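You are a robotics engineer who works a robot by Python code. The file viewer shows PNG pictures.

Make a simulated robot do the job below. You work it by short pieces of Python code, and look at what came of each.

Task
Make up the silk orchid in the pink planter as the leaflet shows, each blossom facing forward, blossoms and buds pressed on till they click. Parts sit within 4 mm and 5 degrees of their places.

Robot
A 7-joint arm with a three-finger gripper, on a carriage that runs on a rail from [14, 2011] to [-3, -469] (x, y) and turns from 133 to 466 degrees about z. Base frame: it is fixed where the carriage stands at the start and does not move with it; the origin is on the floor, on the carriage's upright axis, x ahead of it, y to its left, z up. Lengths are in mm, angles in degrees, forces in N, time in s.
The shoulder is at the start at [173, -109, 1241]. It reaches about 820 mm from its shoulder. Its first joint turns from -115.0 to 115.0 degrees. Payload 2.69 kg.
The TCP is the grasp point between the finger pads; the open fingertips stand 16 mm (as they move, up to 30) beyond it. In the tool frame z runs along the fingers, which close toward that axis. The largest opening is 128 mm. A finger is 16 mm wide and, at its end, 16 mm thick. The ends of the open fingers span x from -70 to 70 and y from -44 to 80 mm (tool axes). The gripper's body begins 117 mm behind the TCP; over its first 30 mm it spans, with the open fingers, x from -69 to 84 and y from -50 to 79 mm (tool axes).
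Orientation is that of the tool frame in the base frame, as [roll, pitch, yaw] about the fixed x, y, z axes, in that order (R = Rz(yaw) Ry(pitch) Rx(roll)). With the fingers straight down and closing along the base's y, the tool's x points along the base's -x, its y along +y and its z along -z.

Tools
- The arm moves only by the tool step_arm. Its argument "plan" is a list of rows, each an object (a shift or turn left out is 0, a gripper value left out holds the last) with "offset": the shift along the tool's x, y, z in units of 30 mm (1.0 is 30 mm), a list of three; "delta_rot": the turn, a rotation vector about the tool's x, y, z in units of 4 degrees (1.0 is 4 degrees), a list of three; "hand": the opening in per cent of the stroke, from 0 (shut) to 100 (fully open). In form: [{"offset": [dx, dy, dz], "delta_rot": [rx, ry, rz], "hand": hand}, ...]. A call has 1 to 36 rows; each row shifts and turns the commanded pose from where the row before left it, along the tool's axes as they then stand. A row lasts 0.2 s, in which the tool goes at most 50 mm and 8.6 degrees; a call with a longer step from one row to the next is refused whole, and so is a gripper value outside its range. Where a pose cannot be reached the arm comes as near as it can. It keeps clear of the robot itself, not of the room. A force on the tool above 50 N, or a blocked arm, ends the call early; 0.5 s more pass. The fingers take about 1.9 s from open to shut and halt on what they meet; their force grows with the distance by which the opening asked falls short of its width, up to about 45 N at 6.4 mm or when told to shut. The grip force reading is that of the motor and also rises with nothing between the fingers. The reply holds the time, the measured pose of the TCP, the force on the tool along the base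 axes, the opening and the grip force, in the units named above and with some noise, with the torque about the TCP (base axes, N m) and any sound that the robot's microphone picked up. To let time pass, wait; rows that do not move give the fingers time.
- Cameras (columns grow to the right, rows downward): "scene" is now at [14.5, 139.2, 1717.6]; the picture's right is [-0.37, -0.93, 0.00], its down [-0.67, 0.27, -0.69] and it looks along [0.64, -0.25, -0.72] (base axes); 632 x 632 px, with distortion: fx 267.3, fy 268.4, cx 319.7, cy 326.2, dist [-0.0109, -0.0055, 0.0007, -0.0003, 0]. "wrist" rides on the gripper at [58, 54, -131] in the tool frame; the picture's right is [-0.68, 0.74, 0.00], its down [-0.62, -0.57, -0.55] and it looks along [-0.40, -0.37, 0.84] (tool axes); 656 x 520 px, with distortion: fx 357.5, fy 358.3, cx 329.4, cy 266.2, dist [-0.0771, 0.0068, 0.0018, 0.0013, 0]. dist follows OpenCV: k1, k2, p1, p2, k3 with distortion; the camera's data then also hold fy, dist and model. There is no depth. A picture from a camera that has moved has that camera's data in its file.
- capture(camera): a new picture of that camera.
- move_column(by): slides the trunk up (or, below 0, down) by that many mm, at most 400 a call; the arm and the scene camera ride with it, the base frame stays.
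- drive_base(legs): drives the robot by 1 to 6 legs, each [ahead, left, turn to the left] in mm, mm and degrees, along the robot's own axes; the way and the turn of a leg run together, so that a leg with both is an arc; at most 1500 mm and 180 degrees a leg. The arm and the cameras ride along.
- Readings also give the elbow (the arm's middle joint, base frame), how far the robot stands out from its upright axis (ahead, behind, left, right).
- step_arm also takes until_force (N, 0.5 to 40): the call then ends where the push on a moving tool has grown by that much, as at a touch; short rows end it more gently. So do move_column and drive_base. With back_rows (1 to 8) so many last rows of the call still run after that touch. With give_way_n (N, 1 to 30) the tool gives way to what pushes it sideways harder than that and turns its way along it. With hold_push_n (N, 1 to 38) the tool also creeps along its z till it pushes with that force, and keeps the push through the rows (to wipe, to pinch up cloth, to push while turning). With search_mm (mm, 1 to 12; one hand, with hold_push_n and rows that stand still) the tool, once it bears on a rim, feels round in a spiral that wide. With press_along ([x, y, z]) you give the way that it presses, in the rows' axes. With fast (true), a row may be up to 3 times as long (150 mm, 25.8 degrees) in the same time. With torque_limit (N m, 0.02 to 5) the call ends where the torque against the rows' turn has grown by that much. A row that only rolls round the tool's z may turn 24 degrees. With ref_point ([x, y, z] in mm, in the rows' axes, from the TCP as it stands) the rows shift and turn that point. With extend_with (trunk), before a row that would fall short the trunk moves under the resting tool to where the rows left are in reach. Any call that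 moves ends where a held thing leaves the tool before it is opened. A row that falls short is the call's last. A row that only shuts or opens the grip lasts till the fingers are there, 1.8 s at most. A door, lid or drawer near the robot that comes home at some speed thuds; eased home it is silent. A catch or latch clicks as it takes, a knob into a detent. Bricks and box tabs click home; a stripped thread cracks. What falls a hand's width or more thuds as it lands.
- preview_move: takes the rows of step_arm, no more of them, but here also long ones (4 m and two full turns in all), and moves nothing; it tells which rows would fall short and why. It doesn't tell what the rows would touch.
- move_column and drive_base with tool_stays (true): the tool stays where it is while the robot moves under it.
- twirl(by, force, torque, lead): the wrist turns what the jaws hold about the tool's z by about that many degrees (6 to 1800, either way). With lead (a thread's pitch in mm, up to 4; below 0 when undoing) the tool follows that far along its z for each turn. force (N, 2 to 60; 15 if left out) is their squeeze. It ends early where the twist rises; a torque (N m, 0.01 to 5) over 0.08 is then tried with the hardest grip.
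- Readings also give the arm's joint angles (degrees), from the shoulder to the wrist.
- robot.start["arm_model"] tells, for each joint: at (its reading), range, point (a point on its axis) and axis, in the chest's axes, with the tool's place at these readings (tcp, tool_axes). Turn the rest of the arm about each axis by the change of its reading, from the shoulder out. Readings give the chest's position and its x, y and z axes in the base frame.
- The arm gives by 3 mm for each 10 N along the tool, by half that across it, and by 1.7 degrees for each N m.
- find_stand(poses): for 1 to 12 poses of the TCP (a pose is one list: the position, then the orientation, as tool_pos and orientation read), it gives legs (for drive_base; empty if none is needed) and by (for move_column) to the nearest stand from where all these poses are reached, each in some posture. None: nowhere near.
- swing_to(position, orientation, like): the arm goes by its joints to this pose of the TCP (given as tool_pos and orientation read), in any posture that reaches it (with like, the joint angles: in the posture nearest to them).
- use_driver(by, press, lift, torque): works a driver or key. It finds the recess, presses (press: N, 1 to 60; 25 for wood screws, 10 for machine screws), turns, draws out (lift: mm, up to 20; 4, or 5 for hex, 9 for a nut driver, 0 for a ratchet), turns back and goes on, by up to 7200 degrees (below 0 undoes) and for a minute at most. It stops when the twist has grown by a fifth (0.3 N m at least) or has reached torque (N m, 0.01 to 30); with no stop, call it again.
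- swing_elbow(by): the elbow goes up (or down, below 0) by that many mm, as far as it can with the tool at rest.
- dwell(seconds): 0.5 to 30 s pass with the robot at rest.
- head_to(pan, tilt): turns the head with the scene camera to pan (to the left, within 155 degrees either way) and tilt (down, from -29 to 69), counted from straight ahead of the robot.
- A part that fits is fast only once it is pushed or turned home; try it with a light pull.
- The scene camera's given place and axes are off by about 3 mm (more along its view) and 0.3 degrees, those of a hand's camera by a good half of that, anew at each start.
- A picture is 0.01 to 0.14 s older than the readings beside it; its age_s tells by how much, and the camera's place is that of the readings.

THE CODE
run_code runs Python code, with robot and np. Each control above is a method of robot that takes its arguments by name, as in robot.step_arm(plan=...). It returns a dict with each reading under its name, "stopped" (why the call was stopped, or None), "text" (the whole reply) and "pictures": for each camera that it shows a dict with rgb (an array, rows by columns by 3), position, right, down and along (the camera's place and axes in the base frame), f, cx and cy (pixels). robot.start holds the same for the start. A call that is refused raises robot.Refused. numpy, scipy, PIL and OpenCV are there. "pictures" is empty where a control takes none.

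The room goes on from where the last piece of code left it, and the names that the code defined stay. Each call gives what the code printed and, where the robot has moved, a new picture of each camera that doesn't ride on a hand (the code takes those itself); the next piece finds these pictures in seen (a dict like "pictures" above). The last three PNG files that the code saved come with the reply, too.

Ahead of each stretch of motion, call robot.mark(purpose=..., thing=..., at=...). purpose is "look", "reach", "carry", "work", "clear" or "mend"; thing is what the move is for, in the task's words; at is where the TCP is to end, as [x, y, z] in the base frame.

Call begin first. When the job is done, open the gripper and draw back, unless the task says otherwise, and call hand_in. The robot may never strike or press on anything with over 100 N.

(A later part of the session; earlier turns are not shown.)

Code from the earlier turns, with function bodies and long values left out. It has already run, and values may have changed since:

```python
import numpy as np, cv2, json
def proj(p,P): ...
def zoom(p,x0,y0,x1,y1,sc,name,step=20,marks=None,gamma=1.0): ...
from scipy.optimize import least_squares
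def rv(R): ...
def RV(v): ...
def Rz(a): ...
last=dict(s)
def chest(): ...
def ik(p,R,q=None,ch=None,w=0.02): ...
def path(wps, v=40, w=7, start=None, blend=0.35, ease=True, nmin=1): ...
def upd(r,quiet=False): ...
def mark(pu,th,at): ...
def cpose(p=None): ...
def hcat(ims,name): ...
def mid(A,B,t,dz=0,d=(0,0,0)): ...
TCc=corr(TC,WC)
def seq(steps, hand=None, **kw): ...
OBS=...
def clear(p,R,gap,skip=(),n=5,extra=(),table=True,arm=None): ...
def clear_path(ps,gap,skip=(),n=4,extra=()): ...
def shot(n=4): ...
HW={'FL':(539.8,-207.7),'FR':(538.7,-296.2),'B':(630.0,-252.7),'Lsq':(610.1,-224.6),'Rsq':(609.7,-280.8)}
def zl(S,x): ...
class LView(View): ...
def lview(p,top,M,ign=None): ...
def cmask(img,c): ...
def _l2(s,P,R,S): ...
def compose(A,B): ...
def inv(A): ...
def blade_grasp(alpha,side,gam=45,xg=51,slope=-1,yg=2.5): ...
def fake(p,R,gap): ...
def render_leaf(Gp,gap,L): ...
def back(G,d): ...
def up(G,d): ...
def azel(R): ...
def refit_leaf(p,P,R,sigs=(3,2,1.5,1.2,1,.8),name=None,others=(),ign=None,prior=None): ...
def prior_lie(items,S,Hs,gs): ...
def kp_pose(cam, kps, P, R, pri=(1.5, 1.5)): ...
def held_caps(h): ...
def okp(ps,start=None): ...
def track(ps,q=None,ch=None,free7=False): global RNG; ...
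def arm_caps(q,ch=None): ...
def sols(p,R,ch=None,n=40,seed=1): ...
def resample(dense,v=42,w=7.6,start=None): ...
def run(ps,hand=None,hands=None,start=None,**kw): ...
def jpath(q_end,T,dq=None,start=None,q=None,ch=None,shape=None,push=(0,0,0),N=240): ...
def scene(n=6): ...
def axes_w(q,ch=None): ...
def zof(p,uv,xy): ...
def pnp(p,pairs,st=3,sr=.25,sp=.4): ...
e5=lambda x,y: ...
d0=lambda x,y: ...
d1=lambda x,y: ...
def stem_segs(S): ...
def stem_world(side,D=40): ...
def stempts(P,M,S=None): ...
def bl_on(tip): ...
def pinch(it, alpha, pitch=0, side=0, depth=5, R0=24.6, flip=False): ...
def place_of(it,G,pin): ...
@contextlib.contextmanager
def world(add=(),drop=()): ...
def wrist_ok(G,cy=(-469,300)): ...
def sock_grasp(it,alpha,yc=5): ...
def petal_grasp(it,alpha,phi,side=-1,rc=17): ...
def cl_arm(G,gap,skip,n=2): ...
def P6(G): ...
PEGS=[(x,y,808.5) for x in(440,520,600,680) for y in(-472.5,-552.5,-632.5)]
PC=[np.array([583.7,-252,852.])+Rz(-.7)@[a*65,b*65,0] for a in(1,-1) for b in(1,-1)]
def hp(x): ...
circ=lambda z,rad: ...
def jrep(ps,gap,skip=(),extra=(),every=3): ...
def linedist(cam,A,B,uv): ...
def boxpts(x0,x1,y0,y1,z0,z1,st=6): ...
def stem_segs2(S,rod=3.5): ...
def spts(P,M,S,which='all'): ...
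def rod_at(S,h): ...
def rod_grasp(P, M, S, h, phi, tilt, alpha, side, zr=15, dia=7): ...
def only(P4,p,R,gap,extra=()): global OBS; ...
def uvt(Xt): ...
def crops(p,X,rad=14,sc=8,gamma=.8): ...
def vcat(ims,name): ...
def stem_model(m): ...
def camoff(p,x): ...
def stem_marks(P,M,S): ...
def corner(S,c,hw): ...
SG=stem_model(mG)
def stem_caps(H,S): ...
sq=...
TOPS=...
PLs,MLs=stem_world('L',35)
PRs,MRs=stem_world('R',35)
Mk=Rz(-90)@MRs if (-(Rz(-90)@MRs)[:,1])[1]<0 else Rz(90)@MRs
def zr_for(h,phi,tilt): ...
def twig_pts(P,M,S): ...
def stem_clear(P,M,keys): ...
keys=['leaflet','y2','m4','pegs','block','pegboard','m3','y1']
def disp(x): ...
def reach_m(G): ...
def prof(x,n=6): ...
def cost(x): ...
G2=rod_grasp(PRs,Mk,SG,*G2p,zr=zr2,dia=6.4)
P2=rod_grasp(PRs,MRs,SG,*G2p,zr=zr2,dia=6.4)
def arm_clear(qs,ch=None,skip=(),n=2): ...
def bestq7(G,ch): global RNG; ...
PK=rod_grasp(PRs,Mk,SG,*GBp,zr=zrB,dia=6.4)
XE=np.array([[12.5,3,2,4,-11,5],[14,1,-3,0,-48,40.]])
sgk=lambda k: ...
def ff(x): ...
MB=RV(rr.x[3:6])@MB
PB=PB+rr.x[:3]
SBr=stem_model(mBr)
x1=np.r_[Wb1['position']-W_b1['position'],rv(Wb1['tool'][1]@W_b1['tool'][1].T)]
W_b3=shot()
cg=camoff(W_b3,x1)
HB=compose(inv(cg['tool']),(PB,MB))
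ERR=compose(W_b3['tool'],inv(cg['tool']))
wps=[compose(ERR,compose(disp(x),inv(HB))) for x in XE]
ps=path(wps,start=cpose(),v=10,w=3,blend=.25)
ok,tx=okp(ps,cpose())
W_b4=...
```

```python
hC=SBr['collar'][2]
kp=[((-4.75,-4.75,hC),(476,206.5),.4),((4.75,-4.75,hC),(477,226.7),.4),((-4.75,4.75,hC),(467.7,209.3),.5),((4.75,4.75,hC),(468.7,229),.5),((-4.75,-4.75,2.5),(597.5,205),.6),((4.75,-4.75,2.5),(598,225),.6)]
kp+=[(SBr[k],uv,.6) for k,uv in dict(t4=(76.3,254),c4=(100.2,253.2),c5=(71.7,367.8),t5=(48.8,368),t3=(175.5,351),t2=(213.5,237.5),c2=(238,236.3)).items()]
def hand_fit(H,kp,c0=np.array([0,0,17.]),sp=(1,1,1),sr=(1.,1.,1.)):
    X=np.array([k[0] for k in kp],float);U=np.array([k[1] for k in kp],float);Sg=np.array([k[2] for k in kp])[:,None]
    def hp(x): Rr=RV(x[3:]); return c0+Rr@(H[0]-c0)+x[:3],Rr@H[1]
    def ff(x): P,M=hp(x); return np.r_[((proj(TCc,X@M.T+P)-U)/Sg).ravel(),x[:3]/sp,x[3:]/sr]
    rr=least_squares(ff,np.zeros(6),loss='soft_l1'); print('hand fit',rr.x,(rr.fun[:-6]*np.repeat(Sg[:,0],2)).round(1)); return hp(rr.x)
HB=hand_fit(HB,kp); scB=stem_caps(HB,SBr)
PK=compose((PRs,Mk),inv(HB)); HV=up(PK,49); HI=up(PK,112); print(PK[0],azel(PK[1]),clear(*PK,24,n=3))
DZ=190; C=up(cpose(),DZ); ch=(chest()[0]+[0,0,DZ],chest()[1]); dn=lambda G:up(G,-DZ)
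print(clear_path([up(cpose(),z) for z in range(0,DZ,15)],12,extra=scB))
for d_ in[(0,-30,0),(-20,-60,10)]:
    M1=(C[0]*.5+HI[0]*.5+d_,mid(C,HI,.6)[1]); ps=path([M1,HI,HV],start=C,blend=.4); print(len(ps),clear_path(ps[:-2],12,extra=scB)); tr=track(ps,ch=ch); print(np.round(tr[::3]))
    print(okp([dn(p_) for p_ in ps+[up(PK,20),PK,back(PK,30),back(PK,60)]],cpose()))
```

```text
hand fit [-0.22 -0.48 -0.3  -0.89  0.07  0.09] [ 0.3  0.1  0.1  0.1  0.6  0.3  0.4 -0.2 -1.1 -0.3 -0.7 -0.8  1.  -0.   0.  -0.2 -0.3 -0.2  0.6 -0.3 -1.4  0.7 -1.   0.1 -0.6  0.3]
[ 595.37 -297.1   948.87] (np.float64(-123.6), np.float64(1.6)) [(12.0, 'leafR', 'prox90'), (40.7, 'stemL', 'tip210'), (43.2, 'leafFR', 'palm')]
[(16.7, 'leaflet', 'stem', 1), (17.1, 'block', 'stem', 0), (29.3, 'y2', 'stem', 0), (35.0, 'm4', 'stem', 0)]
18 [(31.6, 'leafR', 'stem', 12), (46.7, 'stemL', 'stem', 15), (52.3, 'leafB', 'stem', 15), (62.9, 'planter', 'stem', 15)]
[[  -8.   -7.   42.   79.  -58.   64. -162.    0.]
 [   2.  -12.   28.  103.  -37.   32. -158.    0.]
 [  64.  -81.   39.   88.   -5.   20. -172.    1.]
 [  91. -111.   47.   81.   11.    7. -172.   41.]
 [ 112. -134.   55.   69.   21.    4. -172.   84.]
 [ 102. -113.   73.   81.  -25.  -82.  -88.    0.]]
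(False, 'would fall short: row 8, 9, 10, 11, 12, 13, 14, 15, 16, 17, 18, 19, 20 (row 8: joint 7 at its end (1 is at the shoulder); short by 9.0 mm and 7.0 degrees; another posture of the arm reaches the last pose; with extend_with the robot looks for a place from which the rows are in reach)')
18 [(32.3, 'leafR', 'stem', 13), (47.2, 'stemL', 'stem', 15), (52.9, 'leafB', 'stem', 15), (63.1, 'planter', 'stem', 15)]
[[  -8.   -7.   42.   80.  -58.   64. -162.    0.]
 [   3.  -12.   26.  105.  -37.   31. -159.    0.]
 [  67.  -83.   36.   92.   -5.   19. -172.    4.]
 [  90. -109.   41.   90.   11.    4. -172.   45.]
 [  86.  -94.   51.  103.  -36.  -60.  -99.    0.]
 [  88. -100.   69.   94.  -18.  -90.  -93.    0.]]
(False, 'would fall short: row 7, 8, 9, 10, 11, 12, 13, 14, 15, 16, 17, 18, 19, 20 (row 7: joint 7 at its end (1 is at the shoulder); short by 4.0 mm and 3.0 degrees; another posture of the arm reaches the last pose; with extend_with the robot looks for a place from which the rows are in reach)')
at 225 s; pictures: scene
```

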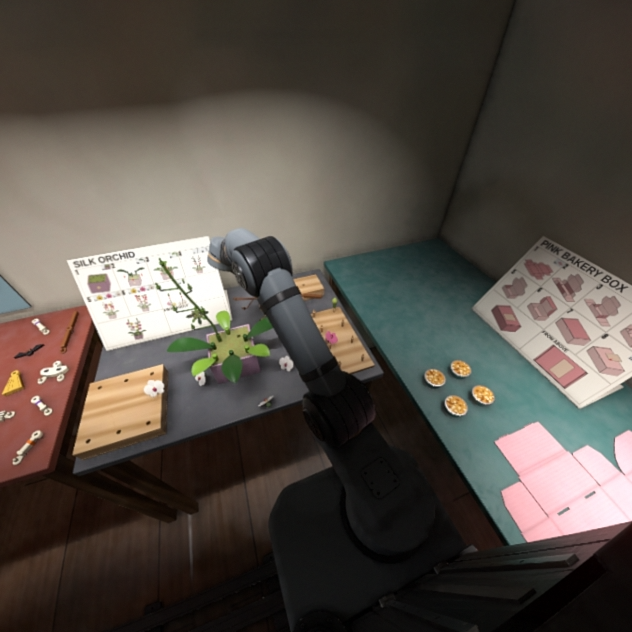

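```python
qn=np.array(last['joint angles'])
for q0_ in([-9,33,60,125,-45,-105,-100],[15,5,60,130,-40,-110,-100]):
  qe,e=ik(*HI,q0_,ch); print(np.round(qe),e)
  for push in[(0,0,0),(0,-20,60)]:
    ps=resample(jpath(qe,HI,start=C,q=qn,ch=ch,push=push),start=C)+path([HV],start=HI); print(push,len(ps),clear_path(ps[:-2],12,extra=scB),np.round([p_[0] for p_ in ps[::3]]).astype(int).tolist())
    print('   ',okp([dn(p_) for p_ in ps+[up(PK,20),PK,back(PK,30),back(PK,60)]],cpose())[1][:200])
```

```text
[ -11.   36.   63.  131.  -44. -111. -109.] 0.003420303473977648
(0, 0, 0) 20 [(6.8, 'planter', 'stem', 13), (12.1, 'stemL', 'stem', 12), (27.0, 'leafR', 'stem', 14), (27.0, 'pegs', 'stem', 8)] [[737, -457, 1059], [769, -446, 967], [745, -400, 919], [702, -349, 923], [654, -312, 969], [604, -297, 1046], [595, -297, 1014]]
    every row is in reach
(0, -20, 60) 19 [(29.4, 'leafR', 'stem', 12), (37.4, 'stemL', 'stem', 12), (42.1, 'planter', 'stem', 12), (44.4, 'leafB', 'stem', 16)] [[738, -463, 1076], [768, -460, 1013], [740, -412, 977], [692, -358, 983], [640, -317, 1024], [595, -297, 1061], [595, -297, 998]]
    would fall short: row 6, 7, 8, 9, 10, 11, 12, 13, 14, 15 (row 6: joint 7 at its end (1 is at the shoulder); short by 16.0 mm and 5.0 degrees; another posture of the arm reaches the last pose; with ext
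[   7.    6.   64.  135.  -30. -117. -110.] 0.00591709582212357
(0, 0, 0) 19 [(-0.6, 'planter', 'stem', 12), (12.1, 'stemL', 'stem', 11), (26.1, 'leafB', 'stem', 9), (27.6, 'y2', 'stem', 9)] [[736, -453, 1057], [763, -423, 961], [738, -370, 916], [694, -322, 928], [643, -296, 986], [595, -297, 1061], [595, -297, 998]]
    every row is in reach
(0, -20, 60) 19 [(30.2, 'stemL', 'stem', 12), (34.0, 'leafR', 'stem', 12), (38.8, 'planter', 'stem', 12), (44.4, 'leafB', 'stem', 16)] [[736, -459, 1074], [763, -440, 1012], [738, -390, 976], [694, -340, 984], [643, -309, 1025], [595, -297, 1061], [595, -297, 998]]
    would fall short: row 6, 7, 8, 9, 10, 11, 12, 13, 14, 15 (row 6: joint 7 at its end (1 is at the shoulder); short by 17.0 mm and 6.0 degrees; another posture of the arm reaches the last pose; with ext
at 225 s; pictures: scene
```

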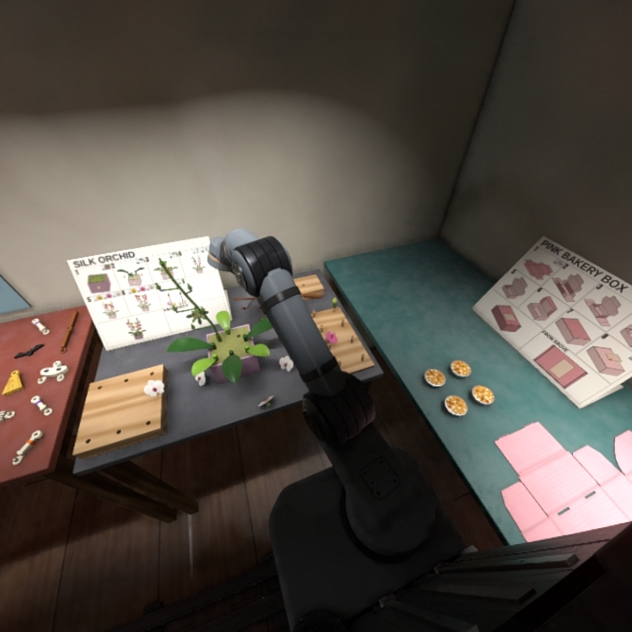

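```python
qe,e=ik(*HI,[-9,33,60,125,-45,-105,-100],ch); best=None
for dq in([0,6,-10,0,0,0,0],[0,8,-14,0,0,0,4],[0,10,-8,-10,0,0,6],[0,10,-12,-6,0,0,8],[0,6,-16,4,0,0,8]):
    ps=resample(jpath(qe,HI,dq=dq,start=C,q=qn,ch=ch),start=C)+path([HV],start=HI); cl=clear_path(ps[:-2],12,extra=scB,n=3)
    ok,tx=okp([dn(p_) for p_ in ps+[up(PK,20),PK,back(PK,30),back(PK,60)]],cpose()); print(dq,len(ps),cl,tx[:80],np.round([p_[0] for p_ in ps[::3]]).astype(int).tolist())
```

```text
[0, 6, -10, 0, 0, 0, 0] 20 [(42.8, 'leafR', 'stem', 17), (43.3, 'stemL', 'stem', 17), (44.4, 'leafB', 'stem', 17)] every row is in reach [[736, -465, 1083], [794, -497, 1054], [787, -461, 1015], [742, -403, 1003], [679, -349, 1021], [609, -306, 1060], [595, -297, 1014]]
[0, 8, -14, 0, 0, 0, 4] 20 [(42.8, 'leafR', 'stem', 17), (43.3, 'stemL', 'stem', 17), (44.4, 'leafB', 'stem', 17)] every row is in reach [[733, -464, 1087], [797, -514, 1091], [799, -487, 1058], [756, -426, 1035], [689, -363, 1040], [610, -309, 1064], [595, -297, 1014]]
[0, 10, -8, -10, 0, 0, 6] 20 [(42.8, 'leafR', 'stem', 17), (43.3, 'stemL', 'stem', 17), (44.4, 'leafB', 'stem', 17)] every row is in reach [[738, -464, 1086], [823, -528, 1097], [839, -518, 1063], [791, -456, 1032], [709, -381, 1032], [611, -311, 1061], [595, -297, 1014]]
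[0, 10, -12, -6, 0, 0, 8] 20 [(42.8, 'leafR', 'stem', 17), (43.3, 'stemL', 'stem', 17), (44.4, 'leafB', 'stem', 17)] every row is in reach [[735, -464, 1087], [812, -528, 1109], [827, -517, 1080], [783, -455, 1048], [706, -381, 1043], [611, -311, 1064], [595, -297, 1014]]
[0, 6, -16, 4, 0, 0, 8] 20 [(42.8, 'leafR', 'stem', 17), (43.3, 'stemL', 'stem', 17), (44.4, 'leafB', 'stem', 17)] every row is in reach [[732, -463, 1088], [784, -498, 1087], [783, -466, 1054], [743, -409, 1034], [682, -352, 1040], [609, -307, 1065], [595, -297, 1014]]
at 225 s; pictures: scene
```

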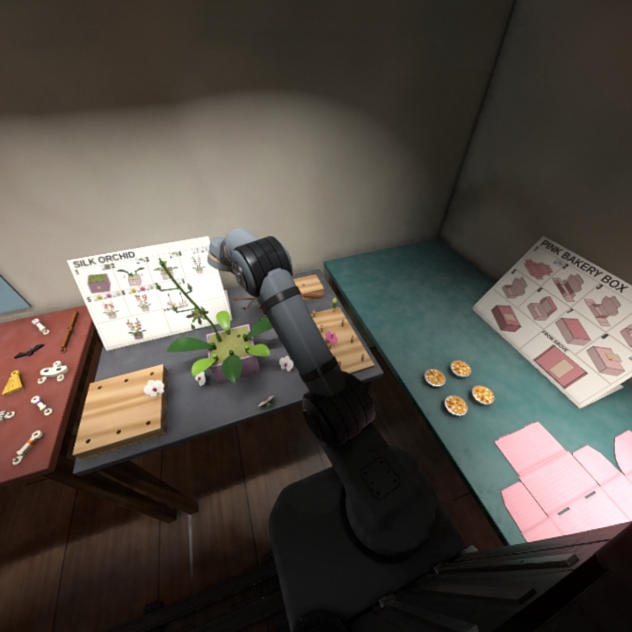

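```python
r=upd(robot.move_column(by=DZ))
C=cpose(); qe,e=ik(*HI,[-9,33,60,125,-45,-105,-100])
ps=resample(jpath(qe,HI,dq=[0,6,-10,0,0,0,0]))+path([HV],start=HI); cl=clear_path(ps[:-2],12,extra=scB,n=3); ok,tx=okp(ps+[up(PK,20),PK],C); print(cl,tx)
if ok and cl[0][0]>30:
    r=run(ps); W_b5=shot(); S_b5=scene(); Pw,Mw=compose(W_b5['tool'],HB)
    zoom(W_b5,0,0,656,520,2,'a.png',step=20,gamma=.8,marks=proj(W_b5,np.r_[stem_marks(Pw,Mw,SBr),sq(HW['Rsq']),PC,list(TOPS.values())]))
    zoom(W_b5,510,90,656,345,5,'b.png',step=10,gamma=.7)
```

```text
t 228.0 pos [724.4, -452.7, 1073.5] ori [146.6, -14.7, 8.6] F [-0.2, -0.9, -0.7] T [-0.04, 0.0, -0.02] gap 11.9 gf 35.1 
 q [-9.4, -5.8, 45.4, 73.7, -61.1, 69.7, -165.3] chest [-2.5, -466.1, 1206.6]  
[(42.8, 'leafR', 'stem', 17), (43.3, 'stemL', 'stem', 17), (44.4, 'leafB', 'stem', 17)] every row is in reach
t 233.3 pos [596.2, -299.5, 998.3] ori [-92.4, -41.2, -31.8] F [0.9, -0.4, 0.4] T [0.02, -0.01, 0.0] gap 11.9 gf 34.9 
 q [86.6, -98.6, 79.5, 85.9, -16.8, -92.9, -93.4] chest [-2.6, -466.2, 1206.4]  
  >> joints allow a turn about the tool's z of: [270.0, -80.0]
 cam-err [-0.27 -2.53  0.23] [-0.38 -0.09  0.19]
at 233 s; pictures: scene, a.png, b.png
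```

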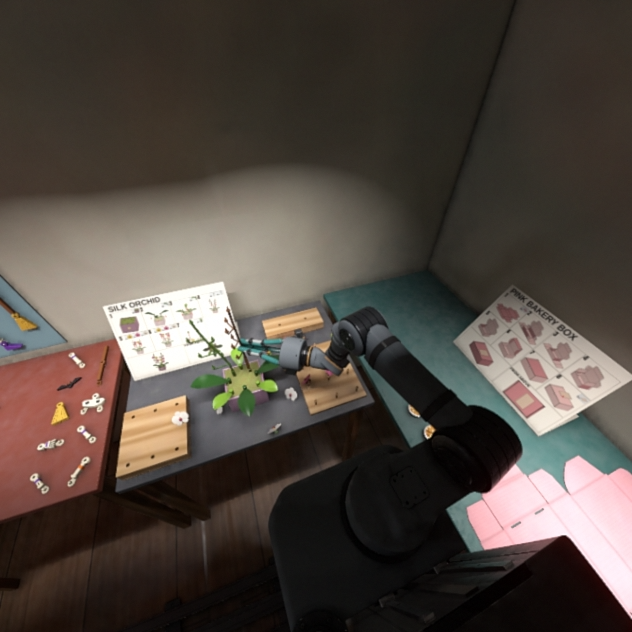

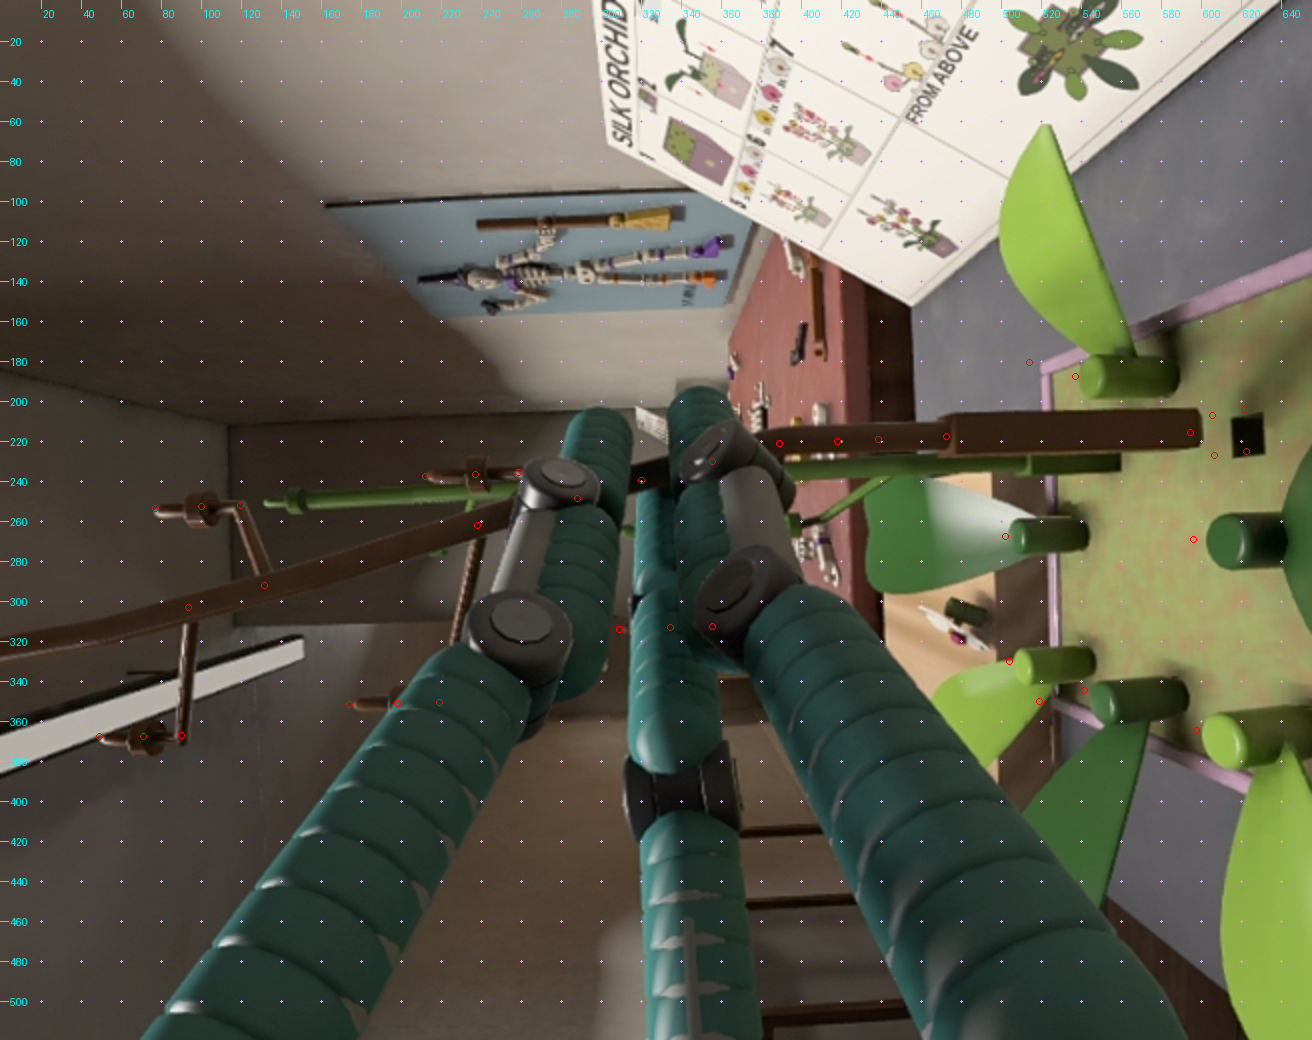

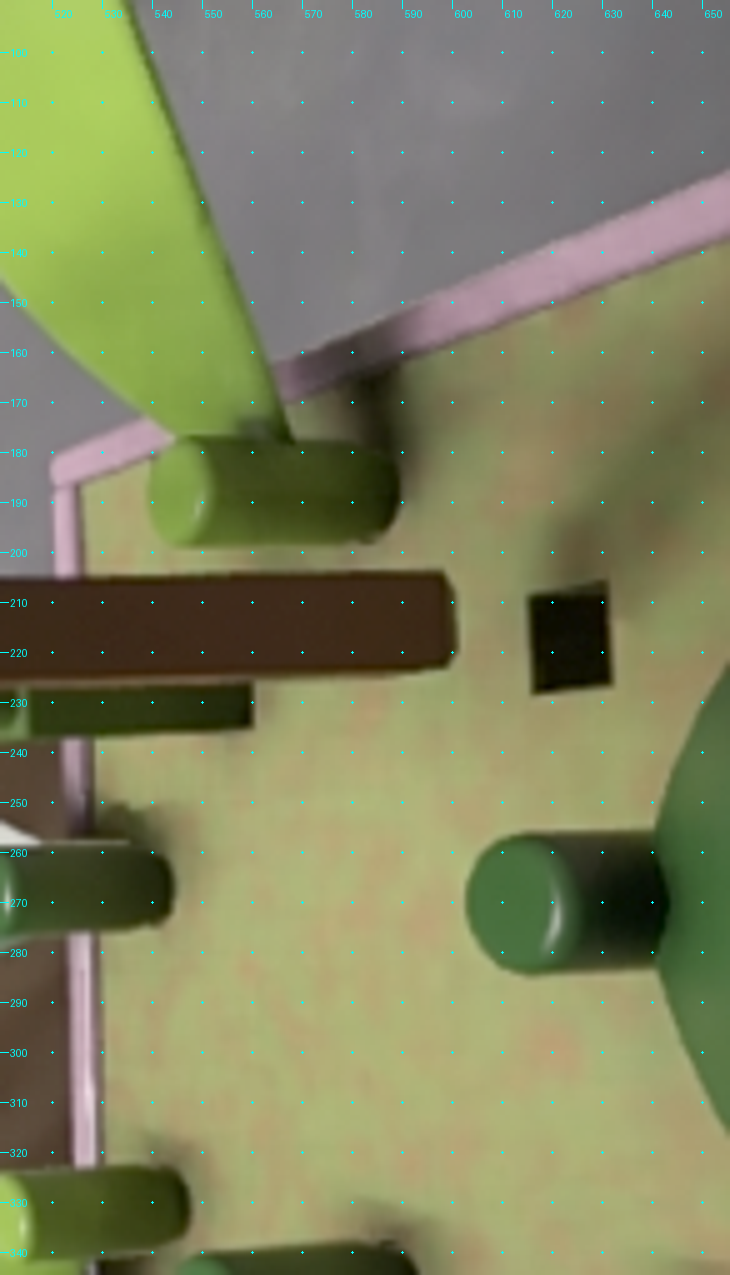

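```python
Q=sq(HW['Rsq']); QL=sq(HW['Lsq'])
pairs=[(Q[0],(615.3,208.3)),(Q[1],(631.3,205.6)),(Q[2],(632.2,226.8)),(Q[3],(616,228.5)),(QL[2],(560.3,235.3)),(TOPS['B'],(545,187.7)),(TOPS['R'],(613,270.3)),(TOPS['L'],(508.5,267)),(TOPS['FL'],(511,332.5)),(TOPS['F'],(551,349)),(TOPS['FR'],(610,369.5)),(PC[0]+[-.5,-.5,0],(520.5,182))]
Wp=pnp(W_b5,pairs,st=4,sr=.4,sp=.6)
Pw,Mw=compose(Wp['tool'],HB); print('foot',Pw,'hole',HW['Rsq'],'rot to target',rv(Mk@Mw.T))
c=proj(S_b5,[600,-280,1000]); zoom(S_b5,c[0]-45,c[1]-50,c[0]+45,c[1]+55,11,'c.png',step=10,gamma=.8,marks=proj(S_b5,np.r_[stem_marks(Pw,Mw,SBr),list(TOPS.values())]))
```

```text
pnp [ 1.48  3.68  3.35 -0.15  0.37 -0.18] res px [ 0.1 -0.1  0.8 -0.5  1.  -0.2  0.4  0.   0.3  0.  -0.2  1.2 -5.2  1.3  0.2  2.5 -0.1  0.2 -0.5 -1.1 -0.3 -0.7 -0.7 -0.1] sd [1.09 0.72 1.17]
foot [ 610.5  -280.7   866.92] hole (609.5, -280.6) rot to target [ 0.52 -0.29 -0.01]
at 233 s; pictures: c.png
```

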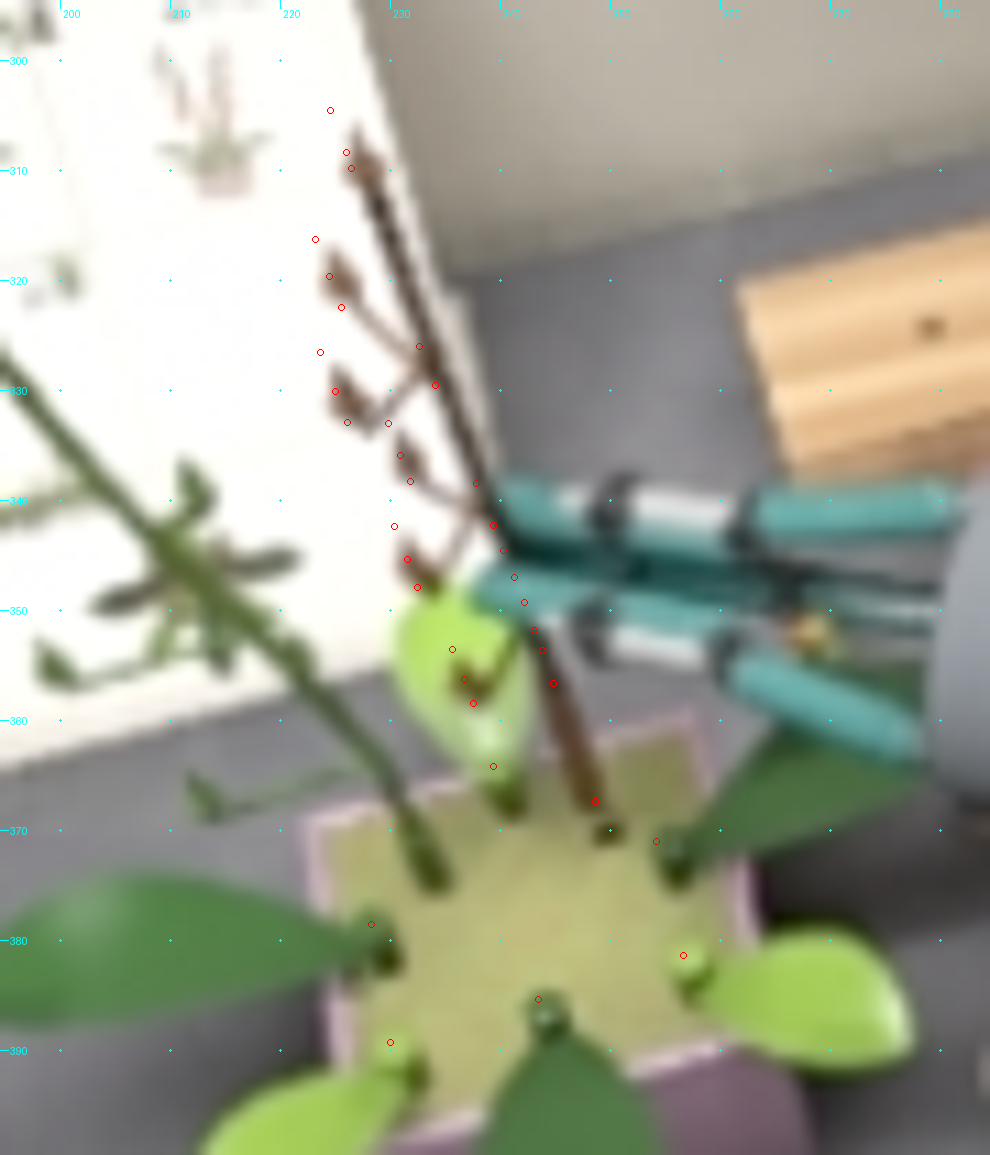

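```python
xb=np.r_[Wp['position']-W_b5['position'],rv(Wp['tool'][1]@W_b5['tool'][1].T)]
seq([(-1,-.6,-4),(0,0,-5.5),(0,0,-3.5)],until_force=2.5)
W_b6=shot(); cg=camoff(W_b6,xb); Pw,Mw=compose(cg['tool'],HB); print(Pw)
zoom(W_b6,570,190,630,240,16,'b.png',step=10,gamma=.55,marks=proj(cg,np.array(Q)))
```

```text
t 235.0 pos [594.4, -299.0, 986.5] ori [-92.4, -41.3, -31.7] F [0.3, -0.1, 0.2] T [0.06, -0.05, -0.06] gap 11.9 gf 34.6 
 q [86.0, -98.2, 81.7, 84.6, -16.2, -93.6, -93.8] chest [-2.7, -466.3, 1206.4] STOP stopped in row 3: the force on the tool changed by as much as was asked; the commanded pose now lies on the row's line, as far along as the tool got
  >> joints allow a turn about the tool's z of: [270.0, -80.0]
  >> stopped in row 3: the force on the tool changed by as much as was asked; the commanded pose now lies on the row's line, as far along as the tool got
[ 608.41 -279.62  854.58]
at 235 s; pictures: scene, b.png
```

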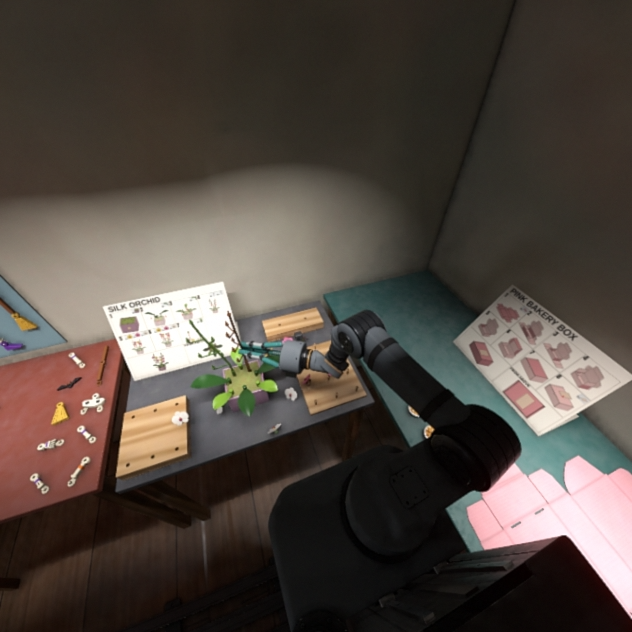

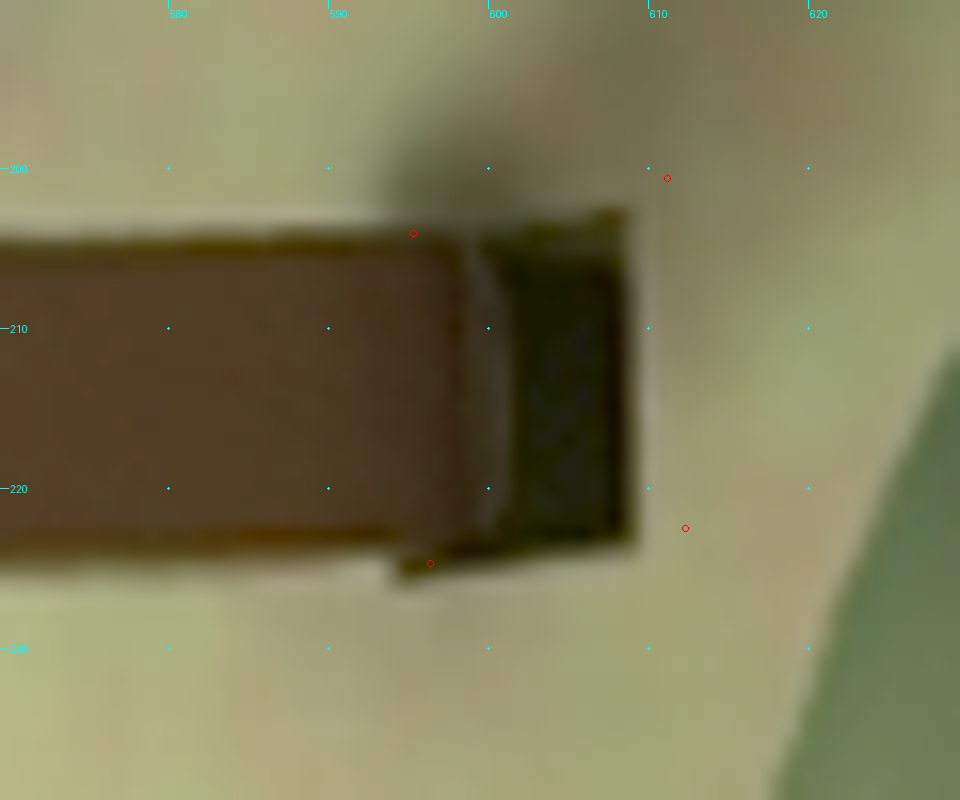

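```python
z0=cpose()[0][2]
seq([(0,-2.3,.5),(0,0,-1),(0,0,-1.2),(0,0,-1.5),(0,0,-1.5),(0,0,-2),(0,0,-2)],until_force=3)
print('went',z0-cpose()[0][2])
W_b7=shot(); zoom(W_b7,560,190,630,240,14,'b.png',step=10,gamma=.55)
```

```text
t 236.9 pos [593.2, -301.7, 974.6] ori [-92.4, -41.5, -32.0] F [0.2, -1.4, -0.3] T [-0.14, 0.01, 0.07] gap 11.9 gf 34.3 
 q [85.4, -97.4, 83.5, 83.4, -16.1, -94.2, -94.1] chest [-2.8, -466.4, 1206.4]  
  >> joints allow a turn about the tool's z of: [270.0, -80.0]
went 9.652013862165859
at 237 s; pictures: scene, b.png
```

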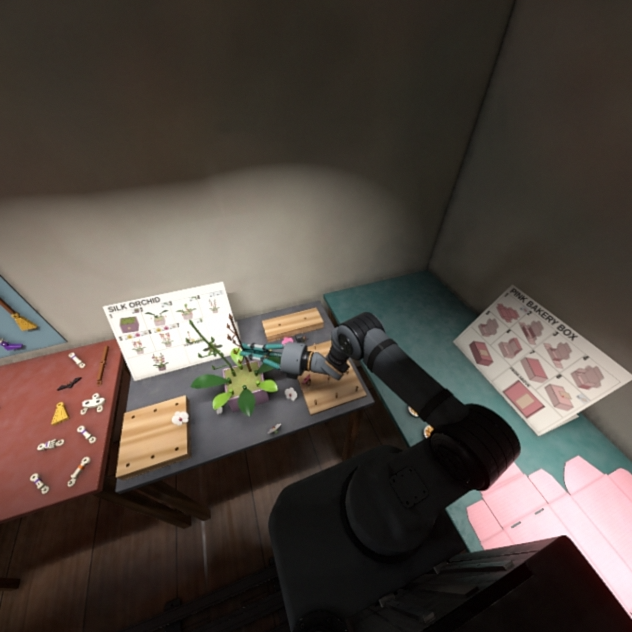

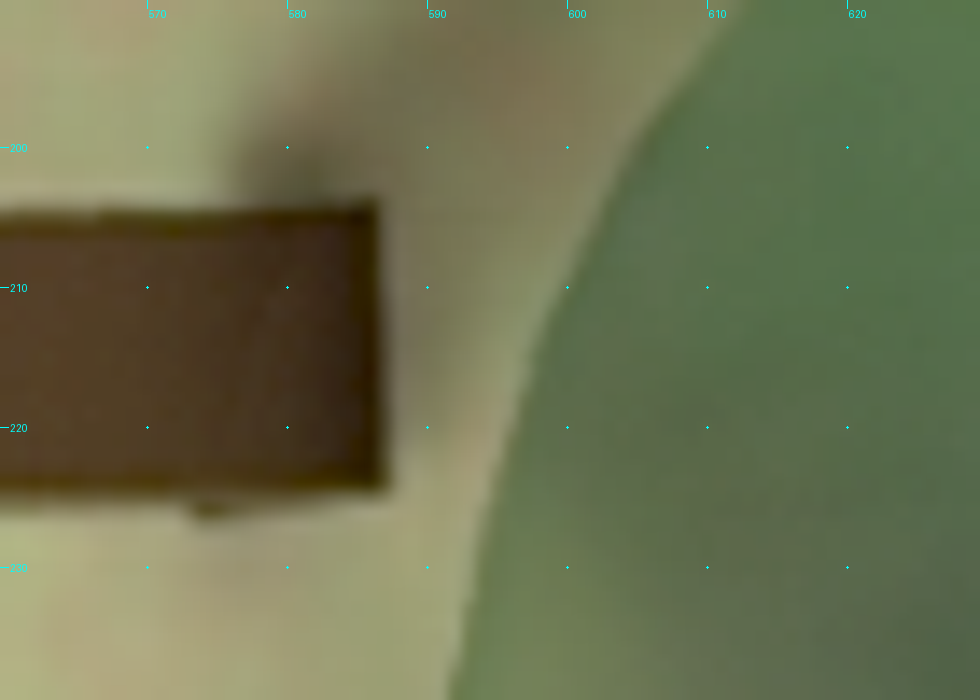

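```python
seq([(0,-.9,-1.5)]+[(0,0,-4)]*5+[(0,0,-2)]*6,until_force=4)
print('went',z0-cpose()[0][2])
W_b8=shot(); zoom(W_b8,440,160,620,280,6,'b.png',step=10,gamma=.6)
```

```text
t 239.7 pos [594.0, -302.2, 949.6] ori [-92.2, -41.4, -31.9] F [-0.7, 0.2, -1.2] T [0.06, 0.02, 0.01] gap 11.9 gf 34.1 
 q [83.3, -95.1, 88.5, 79.4, -15.7, -95.4, -94.2] chest [-2.8, -466.2, 1206.4] STOP stopped in row 12: the force on the tool changed by as much as was asked; the commanded pose now lies on the row's line, as far along as the tool got
  >> joints allow a turn about the tool's z of: [270.0, -80.0]
  >> stopped in row 12: the force on the tool changed by as much as was asked; the commanded pose now lies on the row's line, as far along as the tool got
went 35.30189940668197
at 240 s; pictures: scene, b.png
```

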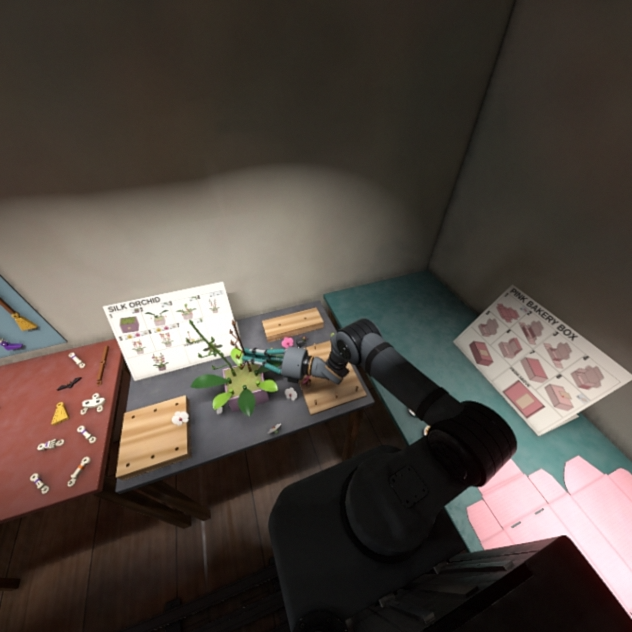

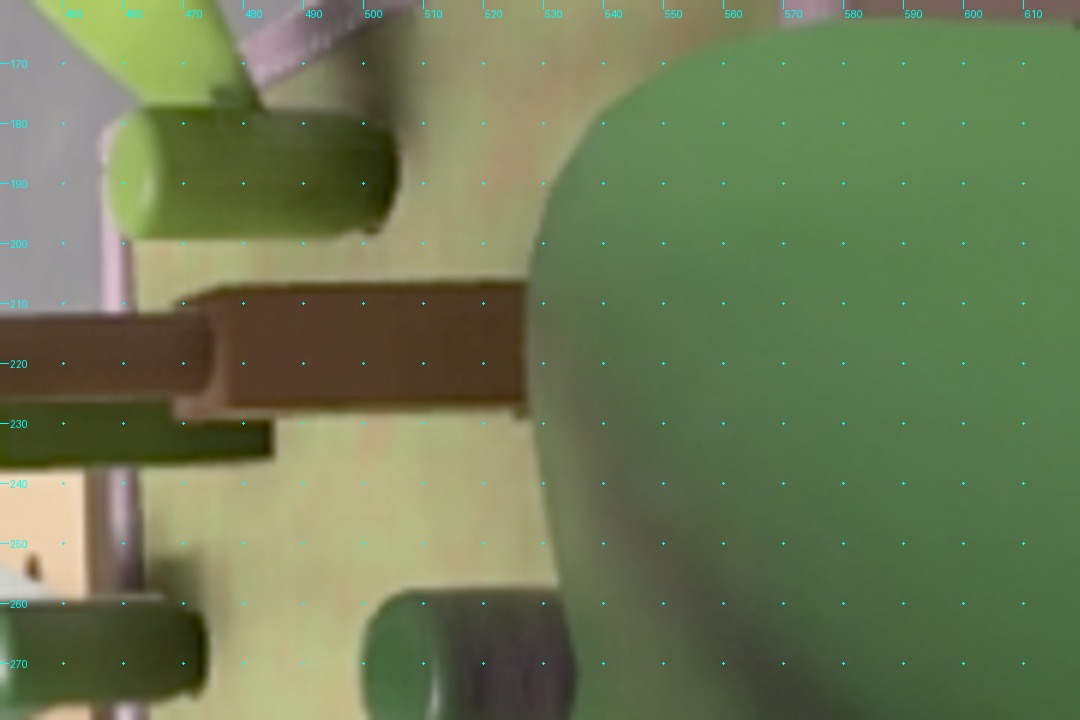

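```python
OBS['stemK']=spts(PRs,Mk,SBr); G2p=(143,80,21,210,1); zr2=zr_for(143,80,21)[0]
G2=rod_grasp(PRs,Mk,SBr,*G2p,zr=zr2,dia=6.4); P2=rod_grasp(PRs,MRs,SBr,*G2p,zr=zr2,dia=6.4); twK=twig_pts(PRs,Mk,SBr)
print(zr2,[only(twK,*back(G2,d_),22) for d_ in(0,10,20,30,45,60)],only(twK,*G2,12))
def about(G,ang,c=PRs,dz=0): return (c+Rz(ang)@(G[0]-c)+[0,0,dz],Rz(ang)@G[1])
C=cpose(); A1=(back(C,62)[0]+[0,0,10],C[1]); T=back(G2,95)
Mid=(about(back(G2,98),33)[0]-[0,0,10],mid(A1,T,.5)[1])
ps=path([back(C,30),A1,Mid,T],start=C,blend=.45,v=30); print(len(ps),clear_path(ps[3:],22),clear_path(ps[:3],22,skip=('stemK',)))
rest=path([G2],start=T,v=30)+[up(G2,25),up(G2,48)]+[about(G2,a_,dz=48) for a_ in np.linspace(0,90,14)[1:]]+[up(P2,20),P2]
print(len(ps+rest),okp((ps+rest)[:36],C))
tr=track(ps+rest); print(np.round(tr[::4])); print(arm_clear(tr))
```

```text
9.639739794115897 [(2.9, 'x', 'mid210'), (3.0, 'x', 'mid210'), (4.1, 'x', 'tip210'), (4.1, 'x', 'tip210'), (4.1, 'x', 'tip210'), (7.9, 'x', 'tip210')] (1.8, 'x', 'mid210')
14 [(17.7, 'stemK', 'tip330', 10), (35.6, 'leafR', 'k1_90', 0), (57.3, 'leafFR', 'k1_90', 1), (59.8, 'stemL', 'tip210', 10)] [(17.0, 'leafR', 'prox90', 0), (46.9, 'leafFR', 'k2_210', 0), (60.6, 'stemL', 'tip210', 0), (65.6, 'planter', 'k1_90', 0)]
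36 (True, 'every row is in reach')
[[  85.  -96.   88.   81.  -17.  -97.  -94.    0.]
 [ 103. -118.   79.  102.    7. -105.  -94.    0.]
 [  84. -135.   69.  120.   67. -104.  -83.    0.]
 [  57. -131.   63.  101.  112.  -82. -111.    0.]
 [  54. -121.   68.   92.  109.  -78. -116.    0.]
 [  55. -116.   63.   92.  106.  -76. -123.    0.]
 [  72. -117.   57.  112.   51.  -70. -104.    0.]
 [  73.  -95.   57.  113.   -4.  -70.  -94.    0.]
 [  61.  -67.   62.   94.  -56.  -72.  -73.    0.]]
[(89.2, 'stemK', 'j6', 20), (93.5, 'leafR', 'j6', 0)]
at 240 s; pictures: scene
```

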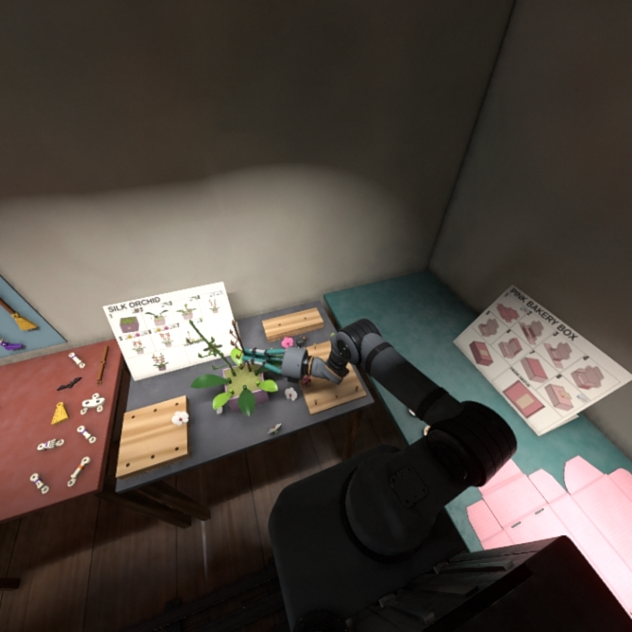

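```python
mark('clear','brown stem',A1[0]); seq([{'g':22}],quiet=True)
C=cpose(); T=back(G2,102); Mid=(about(back(G2,106),33)[0]-[0,0,12],mid(A1,T,.5)[1])
ps=path([back(C,30),A1,Mid,T],start=C,blend=.45,v=30); cl=clear_path(ps[3:],22); print(cl)
if okp(ps,C)[0] and cl[0][0]>18:
    mark('reach','brown stem',G2[0]); r=run(ps); W_b9=shot(); S_b9=scene()
    zoom(W_b9,0,0,656,520,2,'a.png',step=20,gamma=.8,marks=proj(W_b9,np.r_[stem_marks(PRs,Mk,SBr),stem_marks(PLs,MLs,SG),PC,list(TOPS.values())]))
```

```text
[(21.3, 'stemK', 'tip330', 10), (35.9, 'leafR', 'k1_90', 0), (57.0, 'leafFR', 'k1_90', 1), (65.0, 'stemL', 'tip210', 10)]
t 243.7 pos [496.2, -267.0, 996.3] ori [-113.2, -25.3, -90.7] F [0.1, 0.2, 0.3] T [0.03, 0.02, -0.02] gap 22.1 gf 0.0 
 q [39.5, -118.6, 60.1, 107.6, 119.9, -82.8, -106.6] chest [-3.2, -466.0, 1203.7]  
  >> joints allow a turn about the tool's z of: [290.0, -100.0]
 cam-err [-2.72 -2.56 -1.4 ] [ 0.06 -0.04 -0.28]
at 244 s; pictures: scene, a.png
```

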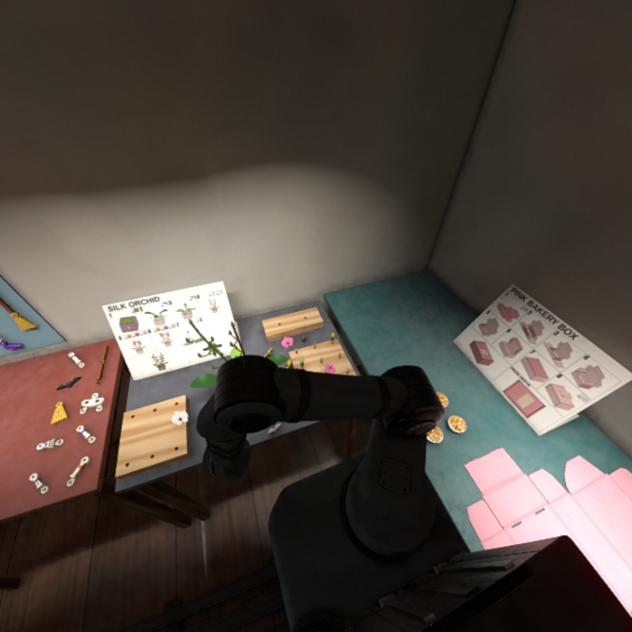

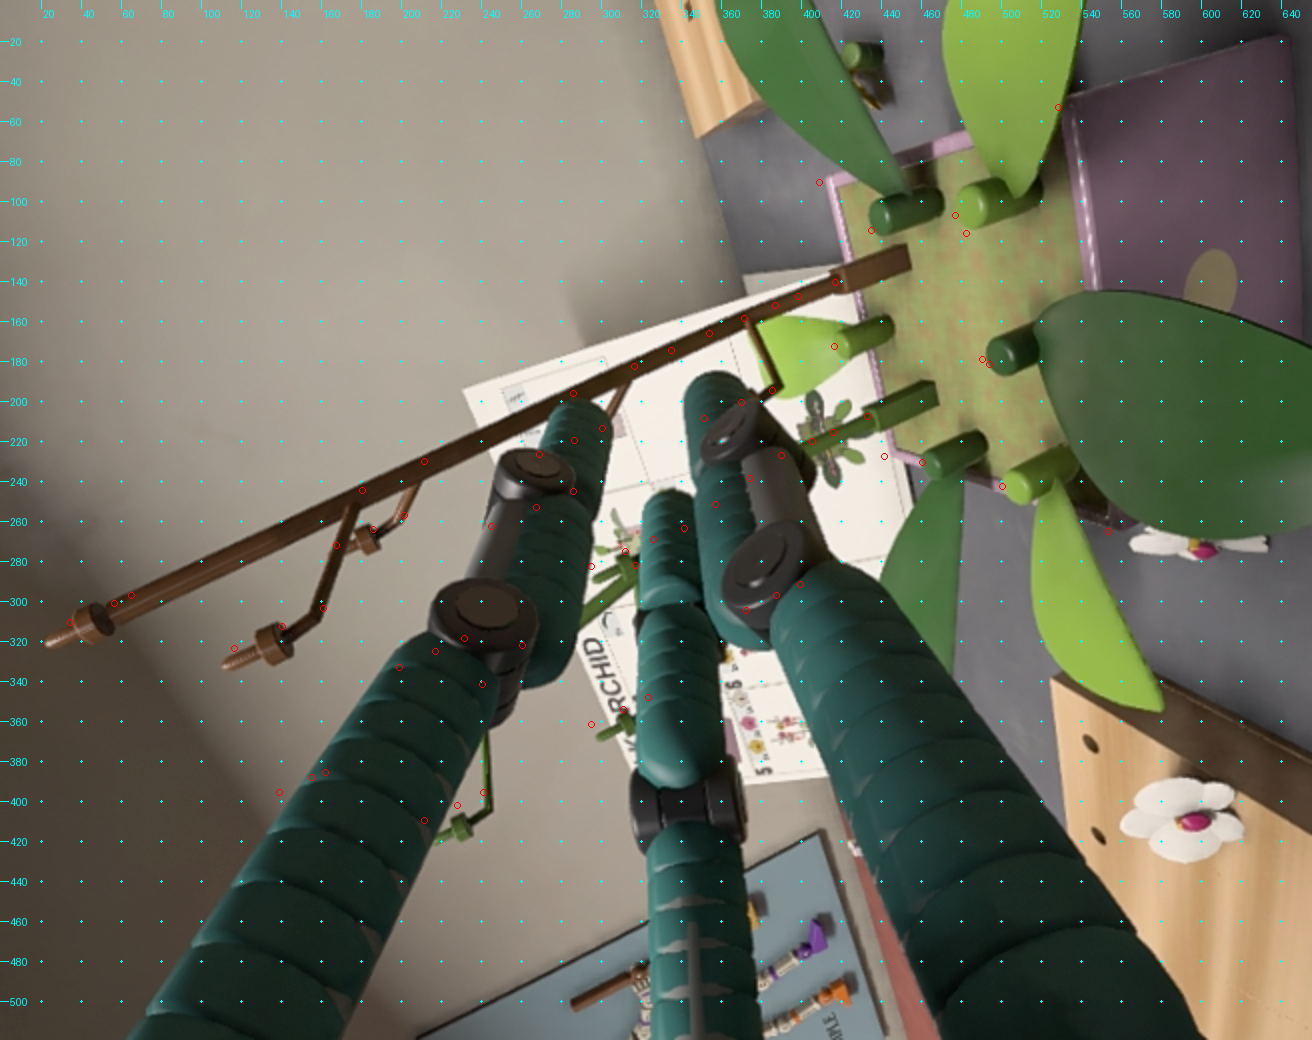

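```python
zoom(W_b9,10,230,220,345,6,'a.png',step=10,gamma=.8)
zoom(W_b9,350,80,530,260,7,'b.png',step=10,gamma=.7)
```

```text
at 244 s; pictures: a.png, b.png
```

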